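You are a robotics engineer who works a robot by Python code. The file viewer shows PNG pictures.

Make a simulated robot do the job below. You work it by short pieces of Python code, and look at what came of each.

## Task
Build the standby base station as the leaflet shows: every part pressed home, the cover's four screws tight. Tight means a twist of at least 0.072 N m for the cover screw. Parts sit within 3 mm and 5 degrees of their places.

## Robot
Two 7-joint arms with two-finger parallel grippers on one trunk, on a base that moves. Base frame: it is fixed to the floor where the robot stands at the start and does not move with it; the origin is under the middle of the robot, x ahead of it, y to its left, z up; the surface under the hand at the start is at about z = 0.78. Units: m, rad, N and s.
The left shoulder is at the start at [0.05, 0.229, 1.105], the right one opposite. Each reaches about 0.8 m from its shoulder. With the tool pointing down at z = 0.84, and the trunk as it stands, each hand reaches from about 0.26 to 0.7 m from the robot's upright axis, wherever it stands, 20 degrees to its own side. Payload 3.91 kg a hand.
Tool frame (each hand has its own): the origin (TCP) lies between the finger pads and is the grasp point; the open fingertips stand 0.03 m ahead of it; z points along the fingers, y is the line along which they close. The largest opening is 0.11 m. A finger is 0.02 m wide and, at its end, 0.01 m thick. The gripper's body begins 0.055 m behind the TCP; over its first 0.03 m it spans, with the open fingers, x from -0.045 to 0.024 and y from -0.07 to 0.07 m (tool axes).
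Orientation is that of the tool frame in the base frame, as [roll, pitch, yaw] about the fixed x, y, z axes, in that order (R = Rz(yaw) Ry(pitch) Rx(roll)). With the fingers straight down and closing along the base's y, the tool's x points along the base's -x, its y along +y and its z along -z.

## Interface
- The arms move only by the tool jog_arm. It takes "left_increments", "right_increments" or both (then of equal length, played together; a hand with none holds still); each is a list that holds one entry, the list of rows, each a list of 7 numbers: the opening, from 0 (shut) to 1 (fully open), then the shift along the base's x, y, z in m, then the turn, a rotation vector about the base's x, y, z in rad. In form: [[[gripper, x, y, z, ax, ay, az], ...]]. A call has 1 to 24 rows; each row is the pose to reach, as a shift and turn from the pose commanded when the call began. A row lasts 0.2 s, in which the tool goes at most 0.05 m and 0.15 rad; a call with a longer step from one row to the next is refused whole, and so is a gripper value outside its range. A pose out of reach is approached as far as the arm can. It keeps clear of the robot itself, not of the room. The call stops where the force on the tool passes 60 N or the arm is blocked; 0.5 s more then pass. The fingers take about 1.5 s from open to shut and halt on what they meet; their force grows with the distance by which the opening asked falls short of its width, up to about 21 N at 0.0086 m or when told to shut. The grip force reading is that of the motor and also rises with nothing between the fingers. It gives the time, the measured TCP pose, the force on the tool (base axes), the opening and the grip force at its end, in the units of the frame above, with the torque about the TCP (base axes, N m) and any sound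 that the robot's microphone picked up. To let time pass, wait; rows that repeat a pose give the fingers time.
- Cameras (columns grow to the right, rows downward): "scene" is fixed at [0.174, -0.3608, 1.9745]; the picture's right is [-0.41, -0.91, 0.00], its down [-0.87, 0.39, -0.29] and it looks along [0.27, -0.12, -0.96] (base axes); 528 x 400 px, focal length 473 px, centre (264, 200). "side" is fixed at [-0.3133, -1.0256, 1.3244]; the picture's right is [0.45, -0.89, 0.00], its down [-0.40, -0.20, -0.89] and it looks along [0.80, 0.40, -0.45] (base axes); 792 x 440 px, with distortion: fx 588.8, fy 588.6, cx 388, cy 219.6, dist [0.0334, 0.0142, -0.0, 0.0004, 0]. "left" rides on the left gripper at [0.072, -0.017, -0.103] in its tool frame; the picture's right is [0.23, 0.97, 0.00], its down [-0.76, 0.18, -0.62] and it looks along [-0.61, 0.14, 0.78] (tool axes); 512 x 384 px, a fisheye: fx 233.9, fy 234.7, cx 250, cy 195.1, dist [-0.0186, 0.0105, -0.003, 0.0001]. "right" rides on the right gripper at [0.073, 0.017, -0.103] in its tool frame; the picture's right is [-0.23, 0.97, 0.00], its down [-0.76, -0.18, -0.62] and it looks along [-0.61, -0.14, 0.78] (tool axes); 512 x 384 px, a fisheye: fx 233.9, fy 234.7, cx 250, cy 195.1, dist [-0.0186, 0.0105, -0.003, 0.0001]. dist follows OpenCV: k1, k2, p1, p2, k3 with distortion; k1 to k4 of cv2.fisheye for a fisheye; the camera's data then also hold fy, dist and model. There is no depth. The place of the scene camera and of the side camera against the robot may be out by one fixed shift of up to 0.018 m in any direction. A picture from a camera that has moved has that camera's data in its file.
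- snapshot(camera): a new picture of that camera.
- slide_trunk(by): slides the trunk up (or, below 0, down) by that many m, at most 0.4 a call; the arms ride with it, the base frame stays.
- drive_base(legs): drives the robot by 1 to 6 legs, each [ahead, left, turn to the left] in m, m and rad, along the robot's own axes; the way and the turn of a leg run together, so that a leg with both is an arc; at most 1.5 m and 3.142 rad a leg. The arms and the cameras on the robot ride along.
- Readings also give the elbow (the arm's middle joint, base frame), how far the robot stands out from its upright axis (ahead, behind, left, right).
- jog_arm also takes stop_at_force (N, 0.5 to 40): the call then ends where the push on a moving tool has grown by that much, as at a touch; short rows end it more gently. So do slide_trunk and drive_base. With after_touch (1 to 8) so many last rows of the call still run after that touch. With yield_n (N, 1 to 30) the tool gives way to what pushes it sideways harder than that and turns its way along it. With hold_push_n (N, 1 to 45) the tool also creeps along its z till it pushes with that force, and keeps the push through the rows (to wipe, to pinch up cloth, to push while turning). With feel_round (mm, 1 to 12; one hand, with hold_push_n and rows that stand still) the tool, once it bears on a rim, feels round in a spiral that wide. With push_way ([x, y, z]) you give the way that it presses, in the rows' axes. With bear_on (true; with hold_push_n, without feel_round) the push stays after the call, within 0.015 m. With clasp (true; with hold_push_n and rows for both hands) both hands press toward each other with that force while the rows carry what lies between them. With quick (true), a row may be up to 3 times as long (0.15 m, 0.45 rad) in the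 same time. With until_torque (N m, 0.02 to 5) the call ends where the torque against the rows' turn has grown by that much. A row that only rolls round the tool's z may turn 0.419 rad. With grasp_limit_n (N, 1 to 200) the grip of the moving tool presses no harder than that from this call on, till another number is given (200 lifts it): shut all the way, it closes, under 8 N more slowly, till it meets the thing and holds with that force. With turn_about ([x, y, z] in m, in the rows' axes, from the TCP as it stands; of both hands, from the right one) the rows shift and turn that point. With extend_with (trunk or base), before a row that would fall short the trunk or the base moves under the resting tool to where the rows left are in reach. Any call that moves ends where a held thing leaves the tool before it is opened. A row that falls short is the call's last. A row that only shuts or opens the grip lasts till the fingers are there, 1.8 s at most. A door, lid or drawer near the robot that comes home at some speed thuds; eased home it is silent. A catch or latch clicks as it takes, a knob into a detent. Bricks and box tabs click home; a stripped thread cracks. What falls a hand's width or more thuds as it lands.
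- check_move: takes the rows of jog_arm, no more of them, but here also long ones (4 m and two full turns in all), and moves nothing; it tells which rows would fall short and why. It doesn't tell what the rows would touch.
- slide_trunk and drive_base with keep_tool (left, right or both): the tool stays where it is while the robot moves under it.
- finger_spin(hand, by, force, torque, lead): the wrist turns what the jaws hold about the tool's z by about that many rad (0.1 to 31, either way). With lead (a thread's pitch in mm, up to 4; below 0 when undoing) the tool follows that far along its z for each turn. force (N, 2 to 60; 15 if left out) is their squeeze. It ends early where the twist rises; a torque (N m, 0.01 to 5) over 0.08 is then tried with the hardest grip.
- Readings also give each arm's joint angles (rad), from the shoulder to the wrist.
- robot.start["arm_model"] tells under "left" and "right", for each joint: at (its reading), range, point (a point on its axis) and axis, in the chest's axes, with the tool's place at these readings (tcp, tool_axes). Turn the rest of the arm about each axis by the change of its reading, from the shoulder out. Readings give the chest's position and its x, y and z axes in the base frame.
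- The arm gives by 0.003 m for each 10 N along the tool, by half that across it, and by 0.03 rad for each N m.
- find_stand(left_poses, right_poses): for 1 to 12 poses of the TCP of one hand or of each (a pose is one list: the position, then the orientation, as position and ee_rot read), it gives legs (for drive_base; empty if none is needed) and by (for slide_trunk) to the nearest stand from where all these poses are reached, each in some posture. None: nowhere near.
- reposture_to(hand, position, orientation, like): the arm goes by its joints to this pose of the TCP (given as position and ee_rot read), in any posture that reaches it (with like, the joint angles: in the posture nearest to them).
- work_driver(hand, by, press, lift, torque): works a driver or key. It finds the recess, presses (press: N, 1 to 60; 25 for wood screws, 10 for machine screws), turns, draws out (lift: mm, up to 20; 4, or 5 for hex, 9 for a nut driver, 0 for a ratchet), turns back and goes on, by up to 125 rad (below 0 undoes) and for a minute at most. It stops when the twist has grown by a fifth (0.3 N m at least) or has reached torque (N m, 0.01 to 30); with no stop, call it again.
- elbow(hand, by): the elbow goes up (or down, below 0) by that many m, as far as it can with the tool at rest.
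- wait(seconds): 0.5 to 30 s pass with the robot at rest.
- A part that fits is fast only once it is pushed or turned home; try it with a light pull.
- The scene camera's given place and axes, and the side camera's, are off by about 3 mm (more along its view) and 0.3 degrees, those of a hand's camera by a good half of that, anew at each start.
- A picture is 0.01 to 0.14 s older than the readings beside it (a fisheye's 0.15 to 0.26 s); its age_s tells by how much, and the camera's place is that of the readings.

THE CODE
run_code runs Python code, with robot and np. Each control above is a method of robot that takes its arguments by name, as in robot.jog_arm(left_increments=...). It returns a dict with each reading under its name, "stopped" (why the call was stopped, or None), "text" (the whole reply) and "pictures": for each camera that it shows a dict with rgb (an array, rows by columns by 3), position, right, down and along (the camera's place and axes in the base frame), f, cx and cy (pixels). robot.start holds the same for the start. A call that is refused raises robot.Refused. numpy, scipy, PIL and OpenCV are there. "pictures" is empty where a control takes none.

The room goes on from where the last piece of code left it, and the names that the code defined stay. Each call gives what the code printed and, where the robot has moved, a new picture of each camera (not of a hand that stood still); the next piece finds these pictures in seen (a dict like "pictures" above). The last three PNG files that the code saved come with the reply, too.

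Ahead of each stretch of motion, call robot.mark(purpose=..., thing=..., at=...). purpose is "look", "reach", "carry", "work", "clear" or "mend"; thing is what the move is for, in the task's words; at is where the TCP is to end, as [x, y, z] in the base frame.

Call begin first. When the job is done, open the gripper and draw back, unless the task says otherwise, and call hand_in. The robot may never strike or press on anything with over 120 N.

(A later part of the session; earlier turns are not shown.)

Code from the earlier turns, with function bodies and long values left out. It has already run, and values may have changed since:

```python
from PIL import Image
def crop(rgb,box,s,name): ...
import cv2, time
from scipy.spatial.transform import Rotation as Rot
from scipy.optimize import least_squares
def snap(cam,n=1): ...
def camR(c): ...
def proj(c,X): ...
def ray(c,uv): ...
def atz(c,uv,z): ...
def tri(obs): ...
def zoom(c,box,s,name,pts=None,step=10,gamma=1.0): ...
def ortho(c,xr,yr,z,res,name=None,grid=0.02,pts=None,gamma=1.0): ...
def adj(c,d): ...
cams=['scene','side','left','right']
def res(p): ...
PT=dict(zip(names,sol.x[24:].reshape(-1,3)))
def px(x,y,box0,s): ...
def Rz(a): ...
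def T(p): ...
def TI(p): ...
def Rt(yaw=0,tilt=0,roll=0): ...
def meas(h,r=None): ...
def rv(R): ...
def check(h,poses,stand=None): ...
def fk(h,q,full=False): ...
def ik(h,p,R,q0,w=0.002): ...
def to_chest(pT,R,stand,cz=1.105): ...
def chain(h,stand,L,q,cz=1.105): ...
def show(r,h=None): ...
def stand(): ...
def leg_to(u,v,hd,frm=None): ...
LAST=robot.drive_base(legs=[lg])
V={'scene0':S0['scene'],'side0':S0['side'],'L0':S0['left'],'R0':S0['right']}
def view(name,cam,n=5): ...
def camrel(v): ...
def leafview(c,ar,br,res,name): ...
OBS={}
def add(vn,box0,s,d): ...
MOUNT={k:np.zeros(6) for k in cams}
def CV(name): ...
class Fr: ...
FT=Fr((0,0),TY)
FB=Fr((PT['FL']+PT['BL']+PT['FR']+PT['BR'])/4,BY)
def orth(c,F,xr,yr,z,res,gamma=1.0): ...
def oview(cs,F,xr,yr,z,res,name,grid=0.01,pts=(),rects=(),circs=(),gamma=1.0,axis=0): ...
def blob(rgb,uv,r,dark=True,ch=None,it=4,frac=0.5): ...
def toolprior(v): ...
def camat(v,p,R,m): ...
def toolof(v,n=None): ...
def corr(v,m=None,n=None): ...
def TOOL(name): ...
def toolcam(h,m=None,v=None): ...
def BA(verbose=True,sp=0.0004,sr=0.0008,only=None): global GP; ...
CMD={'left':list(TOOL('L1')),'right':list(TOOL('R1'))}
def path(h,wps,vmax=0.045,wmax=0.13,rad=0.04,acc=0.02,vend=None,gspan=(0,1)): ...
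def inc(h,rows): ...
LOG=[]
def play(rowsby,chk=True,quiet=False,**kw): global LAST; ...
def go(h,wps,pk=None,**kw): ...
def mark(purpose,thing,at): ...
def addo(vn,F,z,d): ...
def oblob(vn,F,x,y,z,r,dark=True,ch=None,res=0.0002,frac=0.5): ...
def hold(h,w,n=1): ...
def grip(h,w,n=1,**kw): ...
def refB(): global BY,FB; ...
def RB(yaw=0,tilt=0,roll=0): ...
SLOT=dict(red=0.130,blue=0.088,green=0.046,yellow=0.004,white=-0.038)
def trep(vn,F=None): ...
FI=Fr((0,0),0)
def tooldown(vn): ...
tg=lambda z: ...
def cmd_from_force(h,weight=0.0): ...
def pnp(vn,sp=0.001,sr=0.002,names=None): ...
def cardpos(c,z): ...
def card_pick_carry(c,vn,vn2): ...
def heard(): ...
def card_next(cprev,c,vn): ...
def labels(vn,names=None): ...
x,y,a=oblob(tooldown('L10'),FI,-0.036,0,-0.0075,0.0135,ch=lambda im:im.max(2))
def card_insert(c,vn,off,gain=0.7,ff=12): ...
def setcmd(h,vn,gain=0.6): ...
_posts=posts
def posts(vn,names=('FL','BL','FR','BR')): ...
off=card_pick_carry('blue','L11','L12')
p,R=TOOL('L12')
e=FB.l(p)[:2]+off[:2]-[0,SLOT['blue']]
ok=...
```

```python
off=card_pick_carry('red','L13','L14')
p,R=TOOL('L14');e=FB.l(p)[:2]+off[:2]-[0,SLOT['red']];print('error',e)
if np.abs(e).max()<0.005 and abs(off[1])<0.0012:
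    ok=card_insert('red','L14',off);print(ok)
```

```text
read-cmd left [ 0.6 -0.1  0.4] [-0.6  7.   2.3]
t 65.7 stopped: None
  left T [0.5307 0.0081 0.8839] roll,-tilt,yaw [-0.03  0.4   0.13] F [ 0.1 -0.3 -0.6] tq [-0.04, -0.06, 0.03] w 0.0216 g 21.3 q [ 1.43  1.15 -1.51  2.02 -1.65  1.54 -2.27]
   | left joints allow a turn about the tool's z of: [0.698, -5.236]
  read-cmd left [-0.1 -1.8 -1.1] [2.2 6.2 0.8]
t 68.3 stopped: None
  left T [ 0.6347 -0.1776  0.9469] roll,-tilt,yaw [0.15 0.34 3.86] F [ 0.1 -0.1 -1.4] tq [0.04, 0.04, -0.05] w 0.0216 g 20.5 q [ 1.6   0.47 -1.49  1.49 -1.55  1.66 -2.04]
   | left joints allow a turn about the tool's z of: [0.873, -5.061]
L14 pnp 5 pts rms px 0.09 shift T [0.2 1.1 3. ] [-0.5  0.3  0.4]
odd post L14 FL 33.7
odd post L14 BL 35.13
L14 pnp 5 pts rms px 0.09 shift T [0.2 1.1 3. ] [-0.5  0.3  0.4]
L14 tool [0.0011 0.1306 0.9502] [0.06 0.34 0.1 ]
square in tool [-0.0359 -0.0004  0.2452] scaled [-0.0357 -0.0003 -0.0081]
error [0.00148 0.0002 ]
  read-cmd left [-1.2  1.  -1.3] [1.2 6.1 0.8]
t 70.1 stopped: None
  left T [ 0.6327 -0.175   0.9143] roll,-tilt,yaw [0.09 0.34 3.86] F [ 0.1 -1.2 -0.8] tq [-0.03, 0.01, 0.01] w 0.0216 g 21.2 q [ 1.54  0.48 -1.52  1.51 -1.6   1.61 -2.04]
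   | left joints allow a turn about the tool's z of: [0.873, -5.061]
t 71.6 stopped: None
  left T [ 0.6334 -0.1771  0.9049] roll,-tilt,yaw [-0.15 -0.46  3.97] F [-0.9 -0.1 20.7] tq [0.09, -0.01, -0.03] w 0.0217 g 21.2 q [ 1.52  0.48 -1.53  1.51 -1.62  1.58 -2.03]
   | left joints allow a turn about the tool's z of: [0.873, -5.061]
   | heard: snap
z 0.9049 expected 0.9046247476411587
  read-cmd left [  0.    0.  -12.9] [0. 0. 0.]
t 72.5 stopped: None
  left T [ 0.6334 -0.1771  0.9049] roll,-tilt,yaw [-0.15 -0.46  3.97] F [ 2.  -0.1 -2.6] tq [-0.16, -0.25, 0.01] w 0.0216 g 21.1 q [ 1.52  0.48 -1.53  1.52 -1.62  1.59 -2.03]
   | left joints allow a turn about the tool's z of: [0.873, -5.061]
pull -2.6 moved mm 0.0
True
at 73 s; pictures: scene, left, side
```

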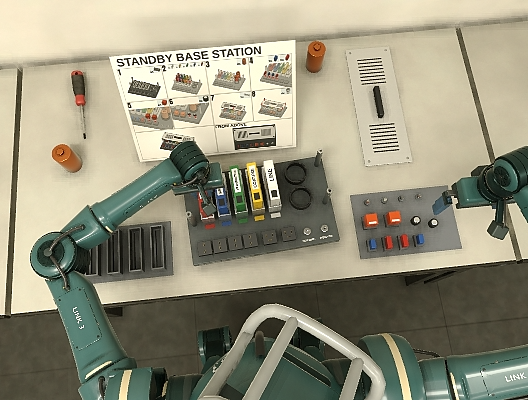

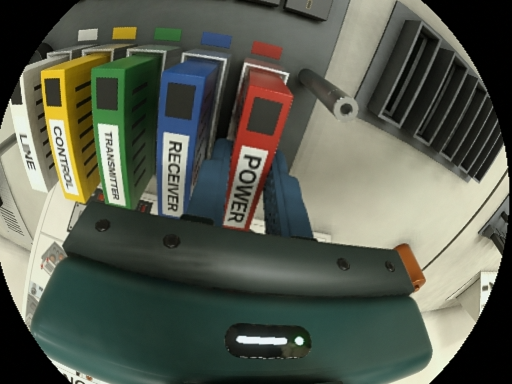

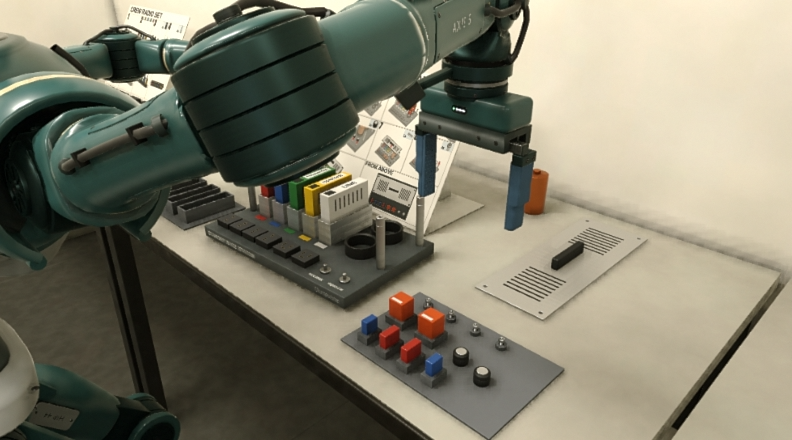

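```python
BA(sp=0.0012,sr=0.0015,verbose=False);refB()
for k in cams: print(k,np.round(MOUNT[k]*1000,2))
sd=CV('side0');sc=CV('scene0')
for uv in [(35,360),(30,335),(28,405),(45,262)]:
    d=ray(sd,uv);o=T(sd['position']);dt=T(d);print(uv,o+dt*(-0.28-o[1])/dt[1])
view('side5','side',2)
zoom(V['side5'],(0,100,260,440),3,'a.png',step=20,gamma=0.55)
oview(['L4','L5','L7'],FB,(-0.075,0.075),(-0.15,-0.065),0.829,0.0002,'b.png',gamma=0.55,axis=1,circs=[(0.033,-0.108,0.028),(-0.033,-0.108,0.028)])
for pT,R,h in [((0.785,0.171,0.87),Rt(),'left'),((1.017,-0.51,0.85),Rt(0,40),'right'),((1.017,-0.51,0.85),Rt(0,60),'right'),((0.875,-0.668,0.82),Rt(),'right'),((1.0,0.155,0.82),Rt(0,45),'left')]:
    r=robot.find_stand(**{h+'_poses':[[*TI(pT),*Rot.from_matrix(R).as_euler('xyz')]]});print(pT,r['text'].replace('\n',' '))
```

```text
B 3.813842229497203 [ 0.64286 -0.30638  0.     ]
scene [ 2.26  8.56  8.09 -1.65 -1.39  6.5 ]
side [-3.03 14.07 -0.6  -0.62  2.83 -1.16]
left [-1.29  1.26  0.74 -0.81  2.18 -0.7 ]
right [ 1.29  0.4  -1.02 -0.72 -0.08 -0.62]
(35, 360) [ 0.13477 -0.28     0.77359]
(30, 335) [ 0.13823 -0.28     0.81394]
(28, 405) [ 0.11114 -0.28     0.70908]
(45, 262) [ 0.17894 -0.28     0.91012]
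(0.785, 0.171, 0.87) legs: [[0.075, 0.15, 0.0], [0.0, 0.0, -0.262]] by: 0.0
(1.017, -0.51, 0.85) legs: [[0.075, -0.075, 0.0], [0.0, 0.0, 1.047]] by: -0.2
(1.017, -0.51, 0.85) legs: [[0.075, 0.0, 0.0], [0.0, 0.0, 0.524]] by: -0.1
(0.875, -0.668, 0.82) legs: [[0.075, -0.15, 0.0], [0.0, 0.0, 1.047]] by: -0.2
(1.0, 0.155, 0.82) legs: [[0.075, 0.225, 0.0], [0.0, 0.0, -0.524]] by: -0.1
at 73 s; pictures: scene, side, a.png, b.png
```

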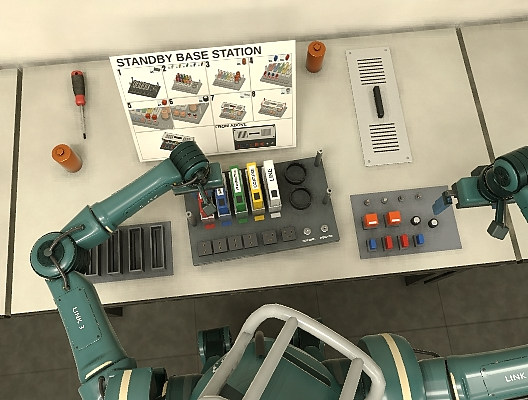

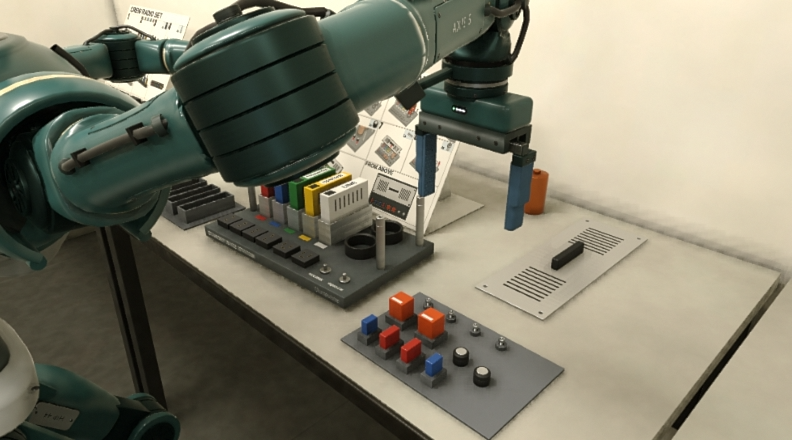

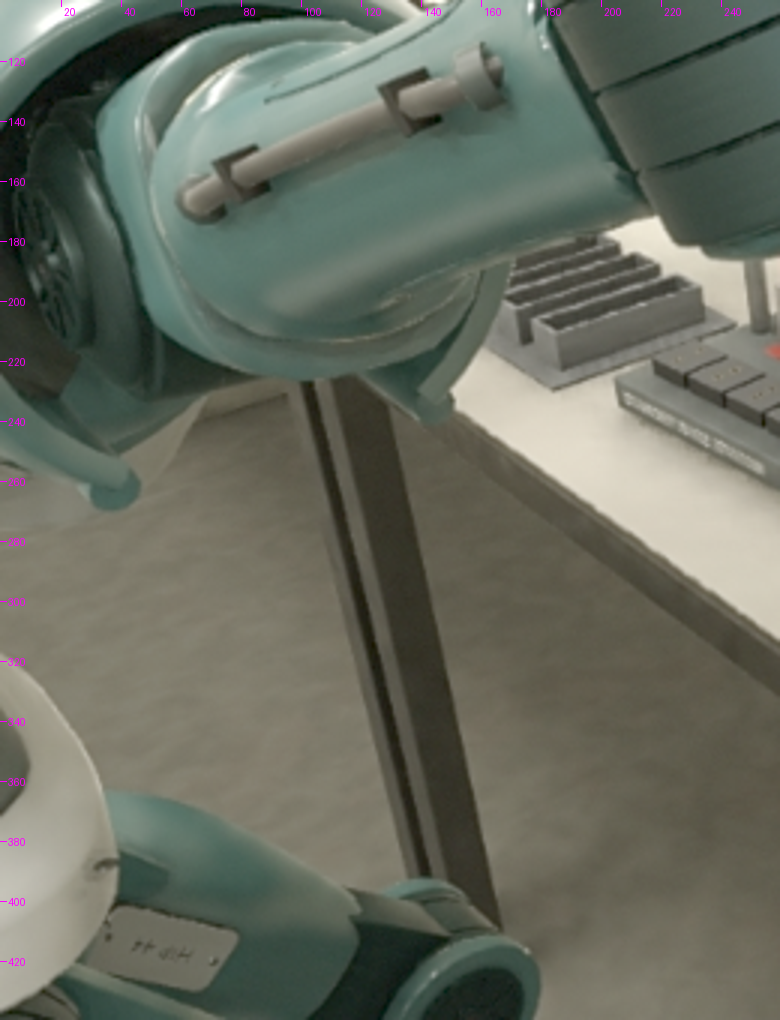

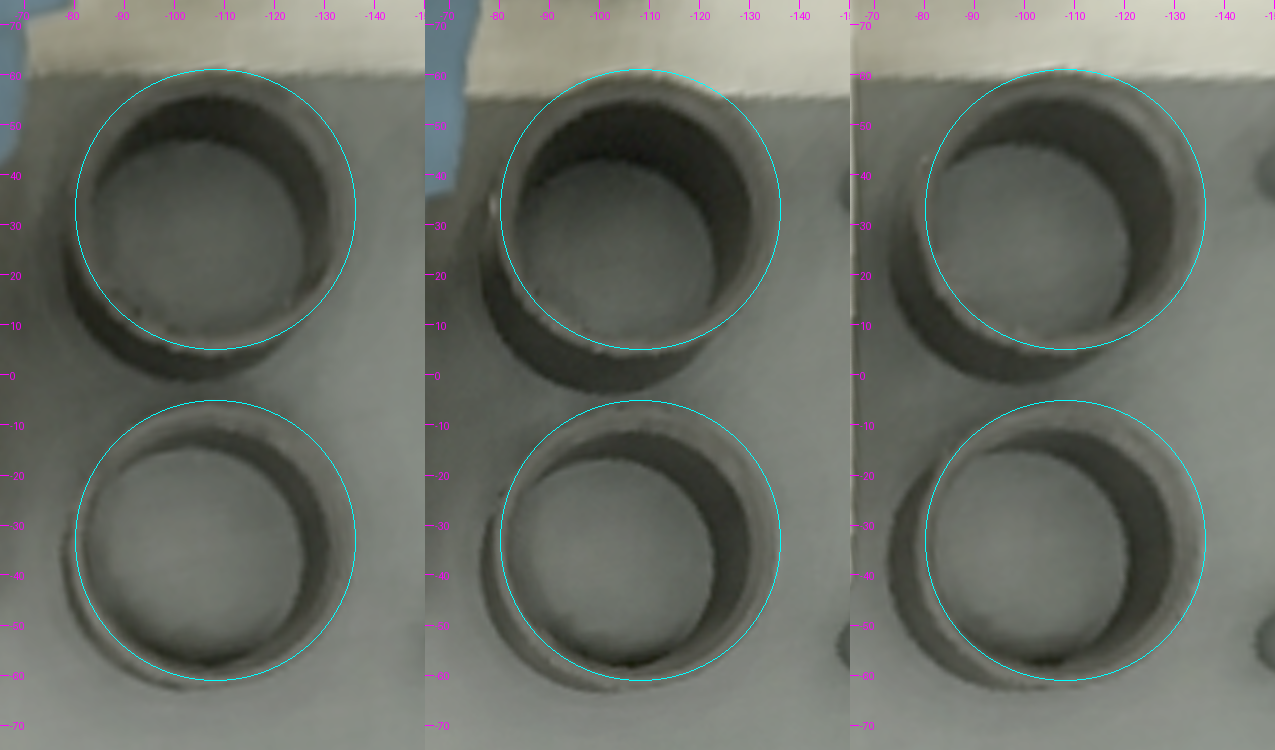

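```python
cL=tri([(CV('scene0'),px(122,408,(30,50),4)),(CV('side0'),px(557,53,(110,110),4))])[0];print(T(cL))
cR=tri([(CV('scene0'),px(794,116,(0,0),2.5)),(CV('side0'),px(385,103,(460,150),5))])[0];print(T(cR))
def drive(u,v,hd,**kw):
    global LAST
    x0,y0,t0=LAST['robot x, y, heading'];old={h:meas(h) for h in CMD}
    LAST=robot.drive_base(legs=[leg_to(u,v,hd)],**kw)
    for h in CMD: CMD[h]=list(meas(h))
    show(LAST);print('stand',np.round(stand(),4))
p=CMD['left'][0];mark('clear','the red card',p+[0,0,0.05])
grip('left',0.031,quiet=True)
mark('reach','the left cell',np.r_[cL[:2],0.865])
h=np.r_[cL[:2],0.925]-TI((0.15,0,0))
r=go('left',[(p+[0,0,0.06],RB(),0.031),(h+TI((0,-0.06,0.025)),Rt(18),0.075),(h,Rt(20),0.075)],pk=dict(rad=[0.02,0.03]))
if r and not r['stopped']:
    s=stand();drive(s[0]+0.15,s[1],s[2])
    view('L15','left',3)
    oview(['L15'],FT,(0.74,0.83),(0.125,0.215),0.862,0.00012,'a.png',pts=[T(cL)])
```

```text
[0.78505 0.17205 0.8674 ]
[ 1.01683 -0.50989  0.86845]
  read-cmd left [ 0.3  2.4 -1.5] [ 2.5 12.6 -5.6]
t 75.8 stopped: None
  left T [0.6353 0.1744 0.9235] roll,-tilt,yaw [ 0.38  0.63 19.68] F [ 1.1  0.6 -0.2] tq [-0.03, 0.01, 0.02] w 0.0751 g 0.0 q [ 1.52  1.1  -1.47  1.3  -1.61  1.64 -2.59]
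   | left joints allow a turn about the tool's z of: [0.349, -5.585]
t 77.4 stopped: None
  left T [0.785  0.1745 0.924 ] roll,-tilt,yaw [ 0.38  0.57 19.57] F [-0.2  1.1  0. ] tq [-0.01, 0.01, 0.01] w 0.0751 g 0.1 q [ 1.52  1.09 -1.47  1.3  -1.61  1.64 -2.59]
  right T [ 0.6443 -0.7231  1.0603] roll,-tilt,yaw [-0.02  0.   -0.5 ] F [0.6 1.1 0.1] tq [0.01, 0.02, 0.03] w 0.1102 g 0.1 q [-0.08  1.96  0.25  1.79  1.99 -1.63  0.3 ]
stand [ 0.2765 -0.2775 -0.4628]
at 77 s; pictures: scene, right, left, side, a.png
```

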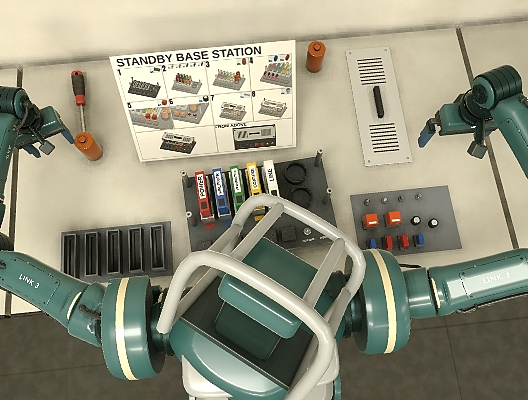

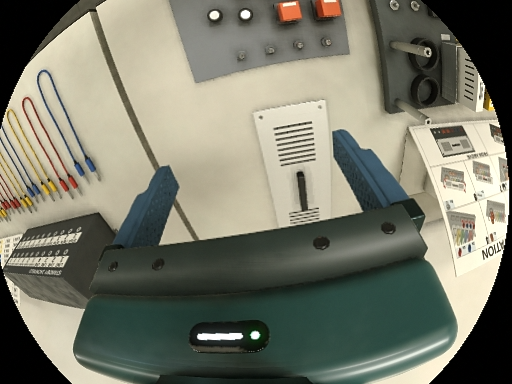

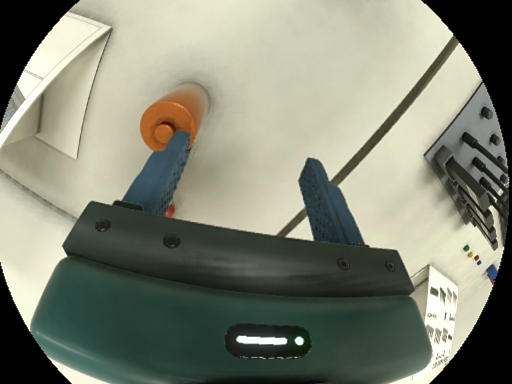

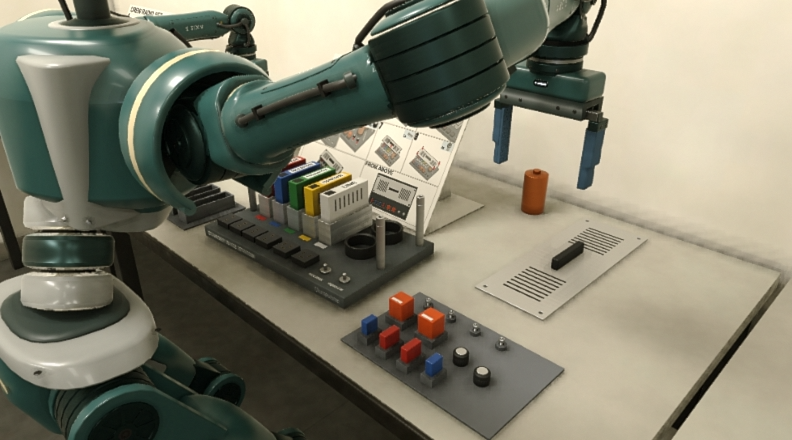

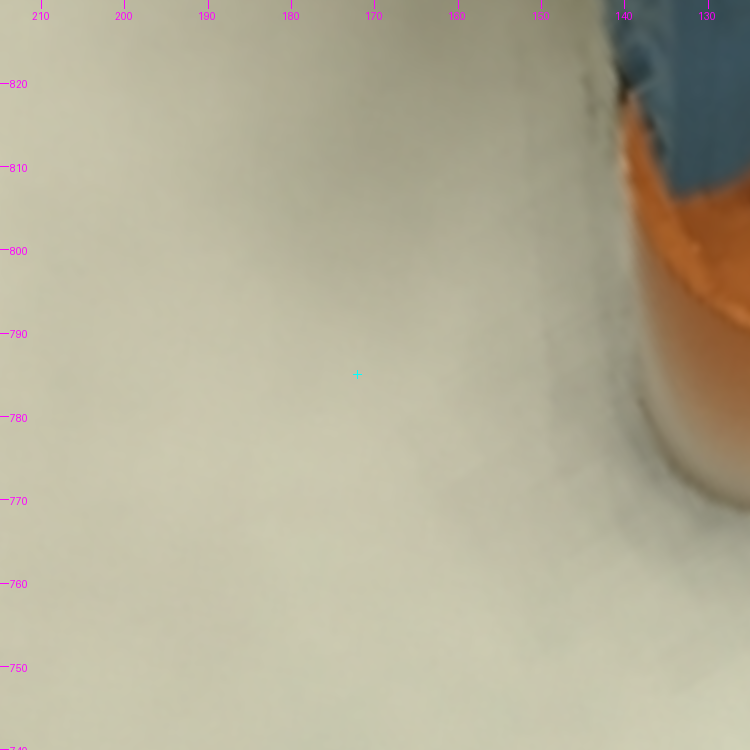

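```python
view('scene2','scene',4);view('R2','right',4);view('side6','side',3)
a=zoom(V['scene0'],(30,55,130,185),6,'a.png');b=zoom(V['scene2'],(30,55,130,185),6,'a.png')
Image.fromarray(np.hstack([np.array(a),np.array(b)])).save('a.png')
oview(['L15'],FT,(0.755,0.86),(0.06,0.165),0.862,0.00012,'b.png')
d=np.abs(V['scene2']['rgb'].astype(int)-V['scene0']['rgb']).max(2);Image.fromarray(np.clip(d*3,0,255).astype(np.uint8)).resize((1056,800)).save('c.png')
```

```text
at 77 s; pictures: a.png, b.png, c.png
```

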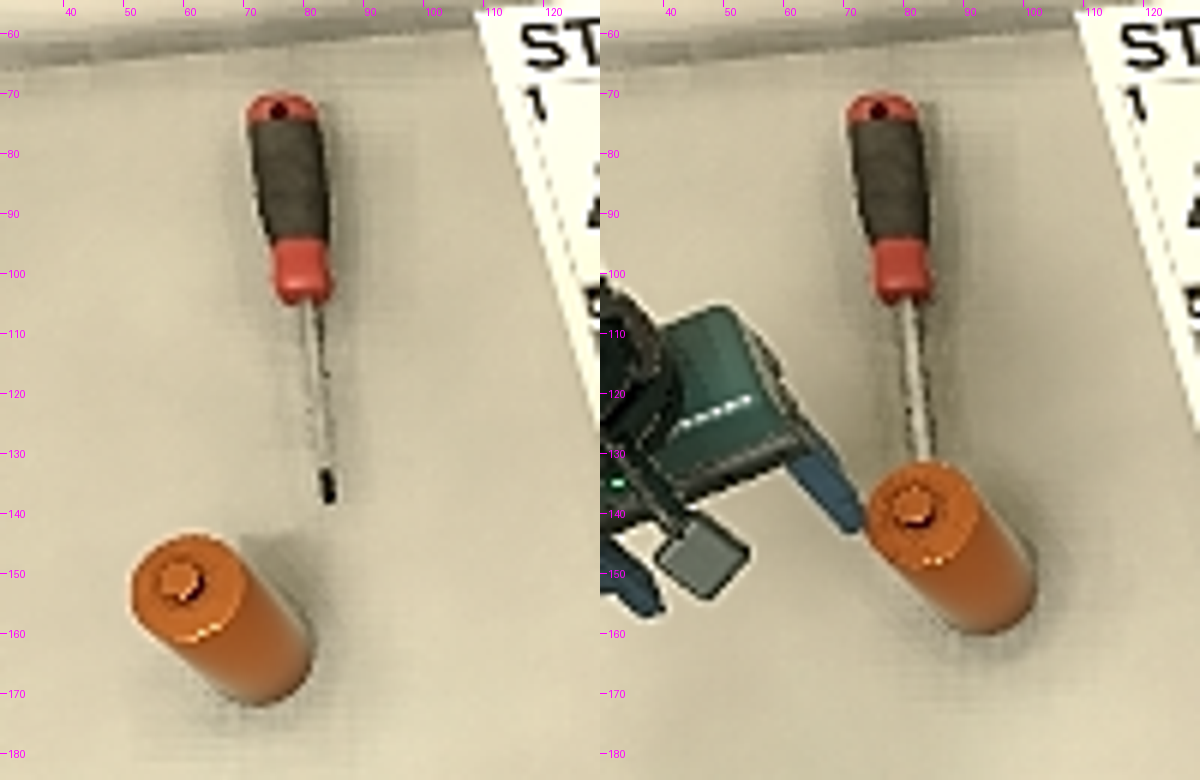

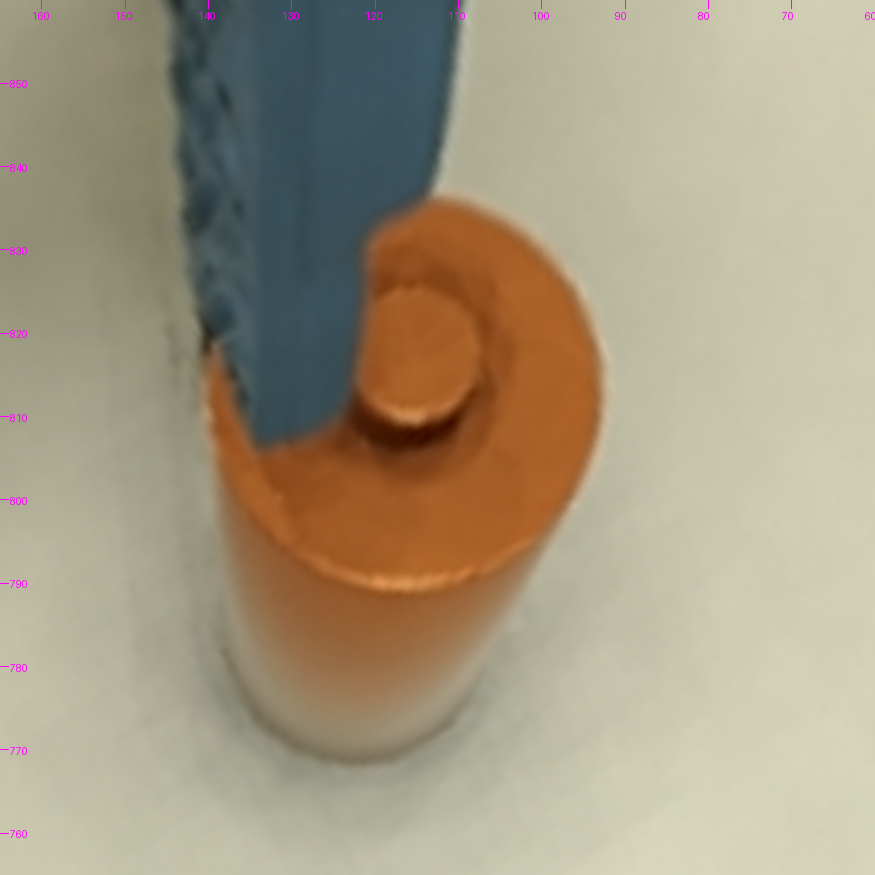

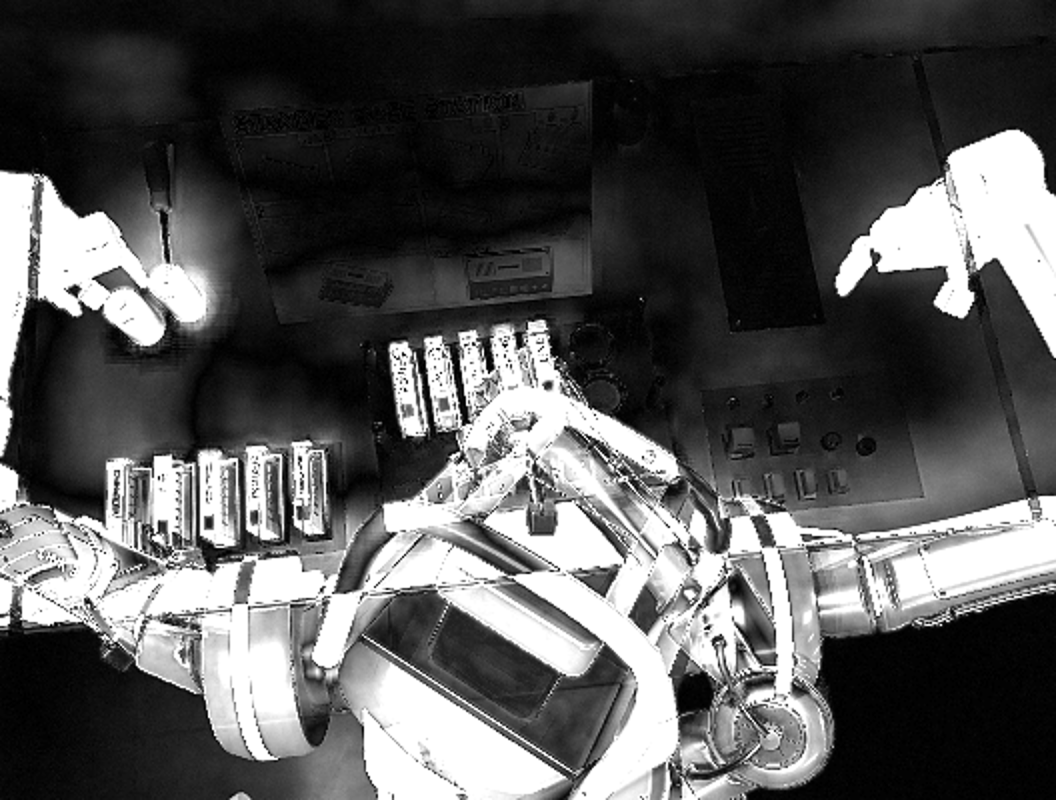

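```python
def fitcirc(c,F,x,y,z,r,ang=None,span=0.003,ch=None,sign=0,res=0.0001,ret=False):
    "fit a circle to the strongest radial edge near radius r (ortho plane z)"
    if isinstance(c,str): c=CV(c)
    g=c['rgb'].astype(np.float32);g=g.mean(2) if ch is None else ch(g).astype(np.float32)
    A=np.radians(np.arange(0,360,6) if ang is None else np.array(ang))
    for it in range(3):
        rs=np.arange(r-span,r+span,res)
        P_=np.stack([x+np.outer(np.cos(A),rs),y+np.outer(np.sin(A),rs),np.full((len(A),len(rs)),z)],-1).reshape(-1,3)
        uv=proj(c,F.o+P_@F.R.T).astype(np.float32)
        pr=cv2.remap(g,uv[:,0].reshape(len(A),-1),uv[:,1].reshape(len(A),-1),cv2.INTER_CUBIC)
        from scipy.ndimage import gaussian_filter1d
        d=gaussian_filter1d(pr,2.5,axis=1,order=1,mode='nearest');d=np.abs(d) if sign==0 else sign*d
        k=d.argmax(1);E=np.stack([x+np.cos(A)*rs[k],y+np.sin(A)*rs[k]],1)
        s=least_squares(lambda p:np.hypot(E[:,0]-p[0],E[:,1]-p[1])-p[2],[x,y,r],loss='cauchy',f_scale=0.0002,x_scale=0.001);x,y,r=s.x
    return (x,y,r,float(np.median(np.abs(s.fun))))+((E,) if ret else ())
OR=lambda im:im[...,0]-im[...,2]
print(fitcirc('L15',FT,0.8128,0.1163,0.861,0.0236,ang=range(-130,0,5),ch=OR))
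nub=tri([(CV('L15'),proj(CV('L15'),TI((0.8175,0.1152,0.862)))[0]),(CV('scene2'),px(913-600,507,(30,55),6))]);print(T(nub[0]),nub[1])
cL=TI((0.8128,0.1163,0.0))
mark('reach','the left cell',cL+[0,0,0.866])
r=go('left',[(cL+[0,0,0.908],Rt(15),0.075)])
view('L16','left',3)
oview(['L16'],FT,(0.765,0.86),(0.07,0.165),0.861,0.00012,'a.png',circs=[(0.8128,0.1163,0.0235)])
```

```text
(np.float64(0.8134395234929336), np.float64(0.11676319678501133), np.float64(0.02416189898780459), 0.0002205798096681314)
[0.81137 0.11638 0.87203] [0.0004501870128014236, 0.0004501869441789095]
  read-cmd left [ 0.6 -1.5 -0.2] [4.4 1.2 3.5]
t 78.8 stopped: None
  left T [0.8134 0.1148 0.9078] roll,-tilt,yaw [ 0.26  0.   15.2 ] F [ 0.3  0.1 -0.9] tq [-0.02, 0.0, 0.0] w 0.0751 g 0.0 q [ 1.49  0.96 -1.47  1.29 -1.63  1.6  -2.55]
   | left joints allow a turn about the tool's z of: [0.349, -5.585]
at 79 s; pictures: scene, left, side, a.png
```

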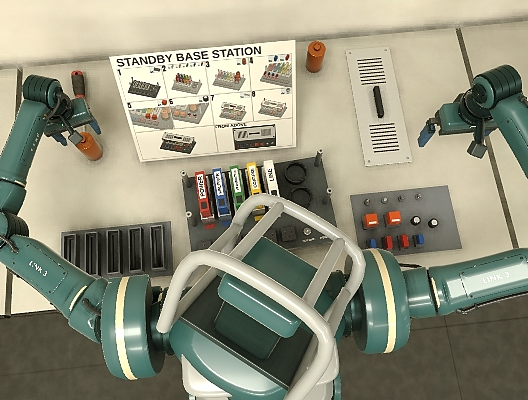

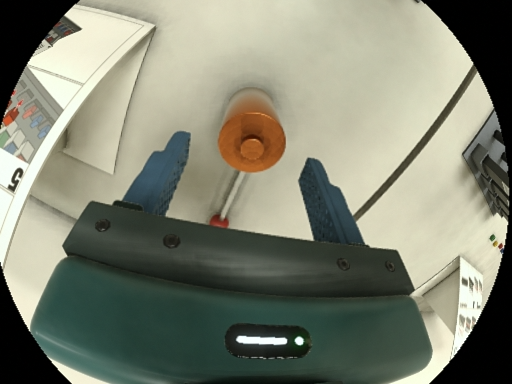

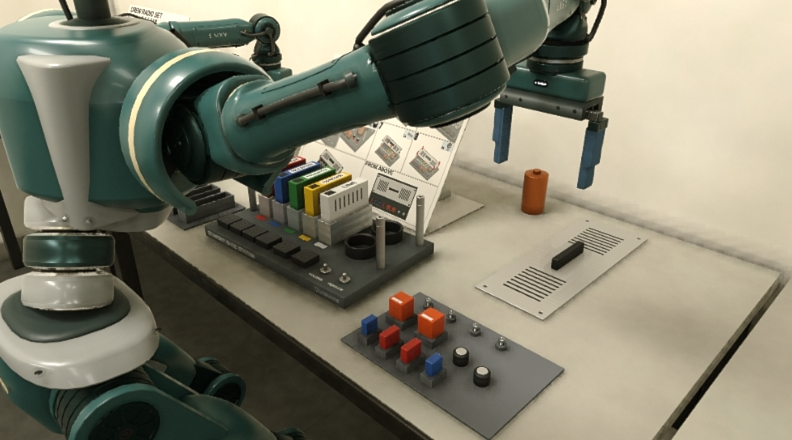

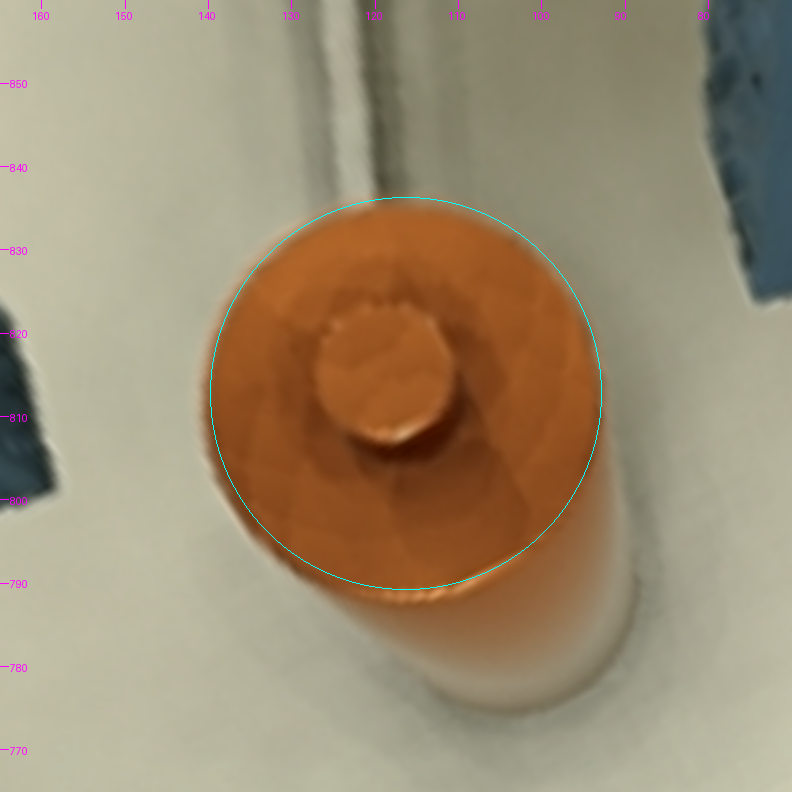

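```python
def cupfit(vs,x0):
    out=[]
    for z in (0.824,0.826,0.828):
        out.append([fitcirc(k,FB,x0,-0.108,z,0.0238,ang=range(-110,60,6),span=0.002,sign=1)[:3] for k in vs])
    return np.array(out)
print(np.round(cupfit(['L4','L5','L7','L9'],0.0325)*1000,1));print(np.round(cupfit(['L4','L5','L7','L9'],-0.0335)*1000,1))
for z in (0.861,0.863,0.865): print(z,fitcirc('L16',FT,0.8115,0.1166,z,0.024,ang=range(-80,130,5),ch=OR,sign=-1))
print('bottom',fitcirc('L16',FT,0.810,0.116,0.78,0.0235,ang=range(150,260,4),sign=1))
trep('L16',FT)
```

```text
[[[  34.4 -108.2   24.3]
  [  34.4 -108.3   24.2]
  [  34.2 -108.2   24.4]
  [  34.1 -108.1   24.4]]

 [[  33.6 -107.7   24.1]
  [  33.2 -107.5   24. ]
  [  33.3 -107.3   24.3]
  [  33.1 -107.    24.1]]

 [[  32.7 -107.3   24. ]
  [  32.1 -107.    23.7]
  [  32.3 -106.4   24.1]
  [  32.3 -105.8   23.9]]]
[[[ -33.8 -107.8   24.6]
  [ -33.8 -107.9   24.4]
  [ -34.2 -107.5   24.9]
  [ -33.8 -108.    24.3]]

 [[ -34.1 -107.4   24.4]
  [ -34.2 -107.3   24.2]
  [ -34.4 -106.7   24.6]
  [ -34.1 -106.8   24.1]]

 [[ -34.4 -107.    24.1]
  [ -34.7 -106.6   23.9]
  [ -34.7 -105.9   24.4]
  [ -34.4 -105.6   23.9]]]
0.861 (np.float64(0.8119598063434864), np.float64(0.11677529743489874), np.float64(0.023747255084780657), 0.00010354815191173684)
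0.863 (np.float64(0.8111311096796633), np.float64(0.11629820179746074), np.float64(0.02340906710028152), 0.00010307289134505772)
0.865 (np.float64(0.8102911325799376), np.float64(0.11581763602548119), np.float64(0.023085487674096666), 0.00010557795122868516)
bottom (np.float64(0.8120798605766469), np.float64(0.11681522548912937), np.float64(0.024368845771493522), 9.288264616888649e-05)
L16 tool [0.8133 0.1149 0.9079] [ 0.24  0.01 15.18]
at 79 s; pictures: none, as the robot has not moved
```

```python
setcmd('left','L16',0.7)
pg=TI((0.812,0.1168,0.866))
mark('reach','the left cell',pg)
rows=path('left',[(pg,Rt(15),0.062)]);rows+=[(pg,Rt(15),0.0)]
r=play({'left':rows})
assert r and not r['stopped'] and 0.043<r['left_gripper_width']<0.05
ph=FB.w((0.034,-0.108,0.923))
mark('carry','the left cell',FB.w((0.034,-0.108,0.891)))
r=go('left',[(pg+TI((-0.03,-0.02,0.135)),Rt(14),0),(ph+[0,0,0.085],RB(),0),(ph,RB(),0)],pk=dict(rad=[0.05,0.02]))
view('L17','left',3);labels('L17');pnp('L17');posts('L17');pnp('L17');trep('L17')
for z in (-0.003,-0.005,-0.007): print(z,fitcirc(tooldown('L17'),FI,0,0,z,0.024,ang=list(range(-35,35,4))+list(range(140,220,4)),ch=None))
oview([tooldown('L17')],FI,(-0.06,0.04),(-0.045,0.045),-0.005,0.00012,'a.png',circs=[(0,0,0.024)])
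```

```text
read-cmd left [ 0.   1.1 -0.6] [-5.5  2.7 -4.5]
t 80.7 stopped: None
  left T [0.812  0.1179 0.8654] roll,-tilt,yaw [-0.26  0.23 14.74] F [ 0.6 -0.2  0.5] tq [-0.03, 0.05, 0.02] w 0.0471 g 20.8 q [ 1.42  0.96 -1.48  1.27 -1.64  1.51 -2.57]
   | left joints allow a turn about the tool's z of: [0.349, -5.585]
  read-cmd left [2.2 0.5 0.2] [-1.5 -2.1 -0.2]
t 84.8 stopped: None
  left T [ 0.6862 -0.4114  0.9232] roll,-tilt,yaw [-0.09 -0.11  3.8 ] F [ 0.7 -0.3 -2.1] tq [0.0, 0.0, 0.02] w 0.0471 g 20.9 q [ 1.56 -0.14 -1.54  1.32 -1.59  1.6  -1.61]
   | left joints allow a turn about the tool's z of: [1.396, -4.538]
odd L17 Lblue 219
odd L17 Lgreen 240
odd L17 Lwhite 350
L17 pnp 2 pts rms px 0.05 shift T [-1.  -0.7 -0.5] [-0.7  0.2  1.2]
odd post L17 BR 31.2
L17 pnp 3 pts rms px 0.11 shift T [-1.1 -0.1 -0.9] [-0.7 -0.6  2.2]
L17 tool [ 0.0354 -0.1073  0.9221] [-0.16 -0.12  0.07]
-0.003 (np.float64(-0.0013807161319736258), np.float64(-0.0008752188109295637), np.float64(0.02347447920167577), 0.00010718578802939617)
-0.005 (np.float64(-5.591776465936096e-05), np.float64(-0.0005841194723646374), np.float64(0.0239172247617701), 0.00010127139894350323)
-0.007 (np.float64(0.0012675701337082187), np.float64(-0.000284786505937984), np.float64(0.024370329197647457), 0.00010181108328184175)
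at 85 s; pictures: scene, left, side, a.png
```

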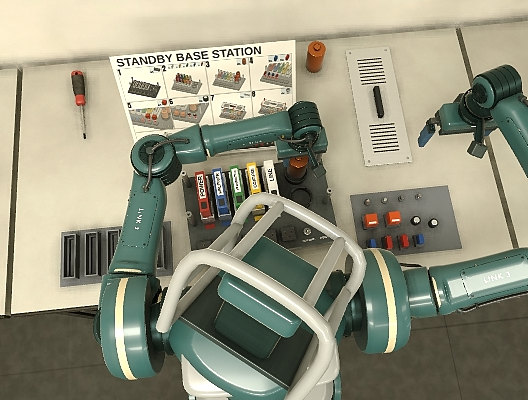

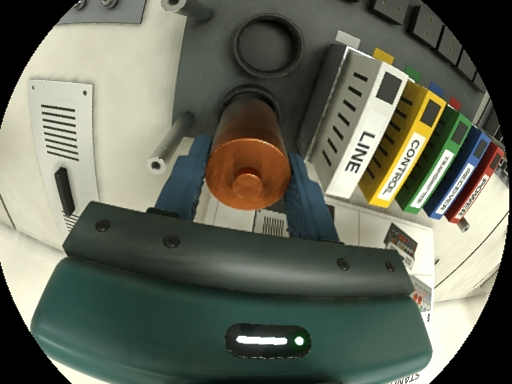

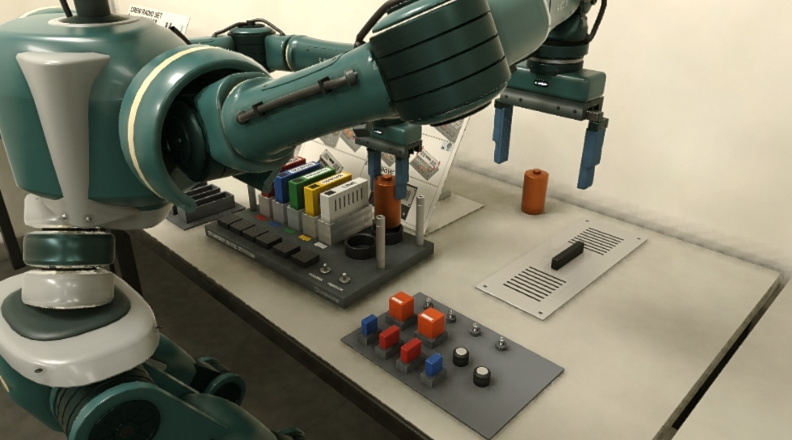

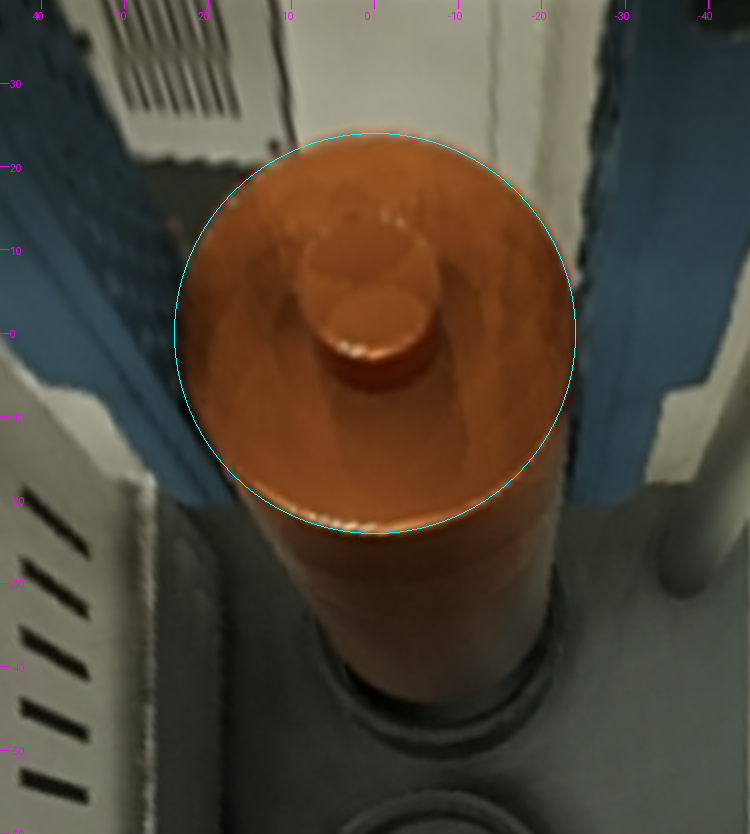

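```python
print(fitcirc('L17',FB,-0.034,-0.108,0.824,0.0243,ang=range(-100,100,6),span=0.002,sign=1))
def press(h,n=25,rows=7,**kw):
    r=grip(h,0,rows,hold_push_n=n,**kw);return bool(heard())
def pullcheck(h,k=2.3,extra=5):
    p1=meas(h)[0];p,R=CMD[h];up=(LAST[h+'_force'][2]+extra)/k*0.001
    r=play({h:[(p+[0,0,up*0.6],R,0)]+[(p+[0,0,up],R,0)]*3},chk=False,quiet=True)
    p2=meas(h)[0];print('pull N',r[h+'_force'][2],'moved mm %.1f'%((p2-p1)[2]*1000),heard())
    CMD[h]=[p2+[0,0,-r[h+'_force'][2]*0.0004],meas(h)[1]]
    return (p2-p1)[2]<0.001
setcmd('left','L17',0.7)
tg=lambda z:FB.w((0.034,-0.1075,z))
r=go('left',[(tg(0.917),RB(),0),(tg(0.902),RB(),0)],pk=dict(vmax=0.005,rad=0.003),stop_at_force=12)
print(FB.l(meas('left')[0]))
if meas('left')[0][2]<0.908:
    mark('work','press the left cell home',tg(0.891))
    s=press('left');print(FB.l(meas('left')[0]))
    if s: print(pullcheck('left'))
```

```text
(np.float64(-0.03420335578961589), np.float64(-0.10827784336291907), np.float64(0.02546080720680172), 0.00021959657038680622)
  read-cmd left [-0.8 -1.   1.7] [-0.5 -2.  -0.2]
t 86.2 stopped: None
  left T [ 0.6831 -0.4124  0.9037] roll,-tilt,yaw [-0.03 -0.11  3.8 ] F [-0.4  1.1 -2.9] tq [0.04, -0.05, 0.0] w 0.0471 g 21.0 q [ 1.53 -0.14 -1.57  1.32 -1.61  1.57 -1.61]
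   | left joints allow a turn about the tool's z of: [1.396, -4.538]
[ 0.03313 -0.10843  0.9037 ]
t 87.7 stopped: None
  left T [ 0.6836 -0.4118  0.8916] roll,-tilt,yaw [-0.09 -0.17  3.57] F [ 1.7  1.7 20.6] tq [0.16, -0.07, -0.07] w 0.0471 g 21.0 q [ 1.51 -0.14 -1.59  1.31 -1.63  1.54 -1.61]
   | left joints allow a turn about the tool's z of: [1.396, -4.538]
[ 0.03361 -0.10789  0.8916 ]
at 88 s; pictures: scene, left, side
```

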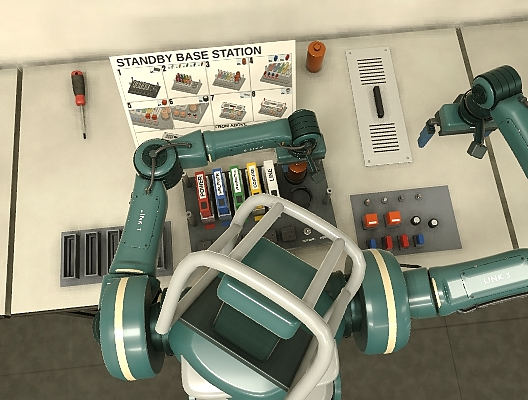

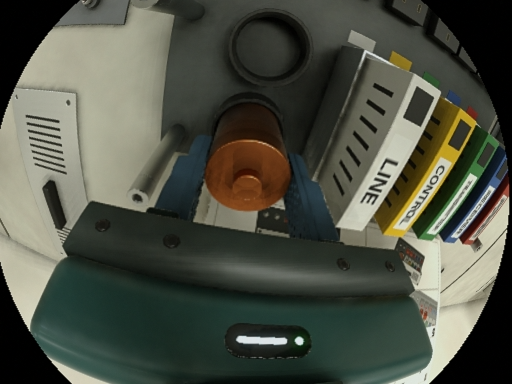

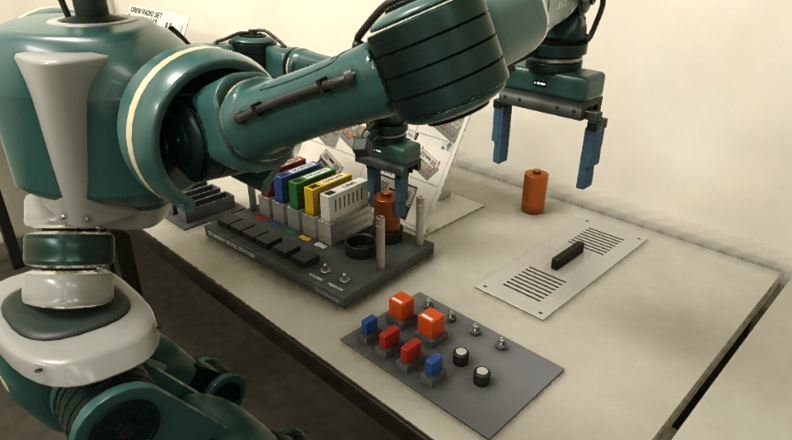

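```python
view('L18','left',3)
for z in (-0.003,-0.005): print(z,fitcirc(tooldown('L18'),FI,0,0,z,0.024,ang=list(range(-35,35,4))+list(range(140,220,4)),ch=None))
mark('work','try the left cell with a light pull',tg(0.893))
print(pullcheck('left',k=2.1,extra=6.5));show(LAST,'left')
```

```text
-0.003 (np.float64(-0.0005192554834593214), np.float64(-0.0007465125944567299), np.float64(0.023603421040717647), 9.758926038759726e-05)
-0.005 (np.float64(0.0008233790015111247), np.float64(-0.00045856036859466266), np.float64(0.024054185015244166), 8.551150430008078e-05)
pull N -2.4 moved mm 1.9 []
False
t 88.8 stopped: None
  left T [ 0.6837 -0.4109  0.8935] roll,-tilt,yaw [-0.03 -0.06  3.86] F [ 1.1 -0.4 -2.4] tq [-0.05, -0.13, -0.01] w 0.0468 g 20.9 q [ 1.52 -0.14 -1.58  1.32 -1.62  1.55 -1.61]
   | left joints allow a turn about the tool's z of: [1.396, -4.538]
at 89 s; pictures: scene, side
```

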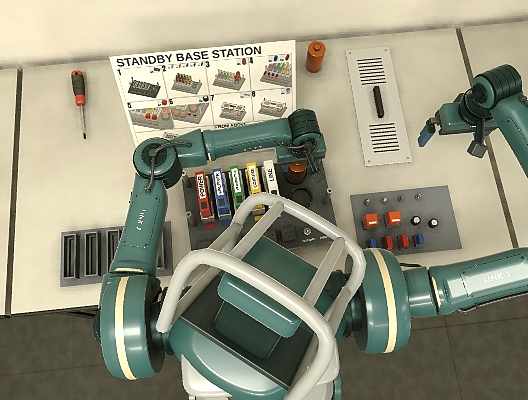

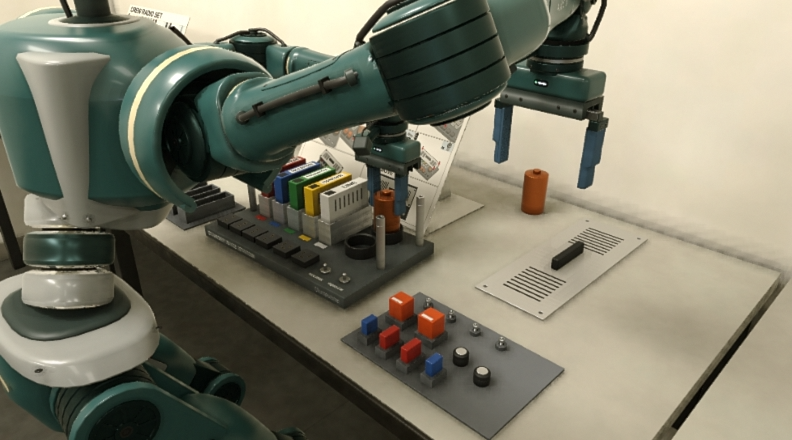

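```python
view('side7','side',5)
sd=CV('side7')
c0=FB.w((0.034,-0.108,0));cR0=np.r_[cR[:2],0];cL0=TI((0.785,0.172,0))
def ring(c,o,z,r): return [proj(c,o+[r*np.cos(a),r*np.sin(a),z])[0] for a in np.radians(np.arange(0,360,30))]
ims=[]
for vn,o,z0 in [('side0',cL0,0.7795),('side0',cR0,0.7795),('side7',c0,0.8045+0.0019)]:
    c=CV(vn);u,v=proj(c,o+[0,0,z0+0.045])[0];b=(int(u)-18,int(v)-32,int(u)+18,int(v)+32)
    ims.append(np.array(zoom(c,b,12,'a.png',pts=ring(c,o,z0+0.0815,0.02375)+ring(c,o,z0,0.02375)+[proj(c,o+[0,0,z0+0.0875])[0]],gamma=0.8)))
Image.fromarray(np.hstack(ims)).save('a.png')
posts('L18');print([n for n in OBS if 'L18' in OBS[n]])
oview(['L18'],FB,(-0.075,0.075),(-0.19,0.0),0.824,0.0002,'b.png',gamma=0.6,circs=[(0.034,-0.108,0.0243),(-0.034,-0.108,0.0243)])
```

```text
odd post L18 BL 44.800000000000004
drop BR
[]
at 89 s; pictures: a.png, b.png
```

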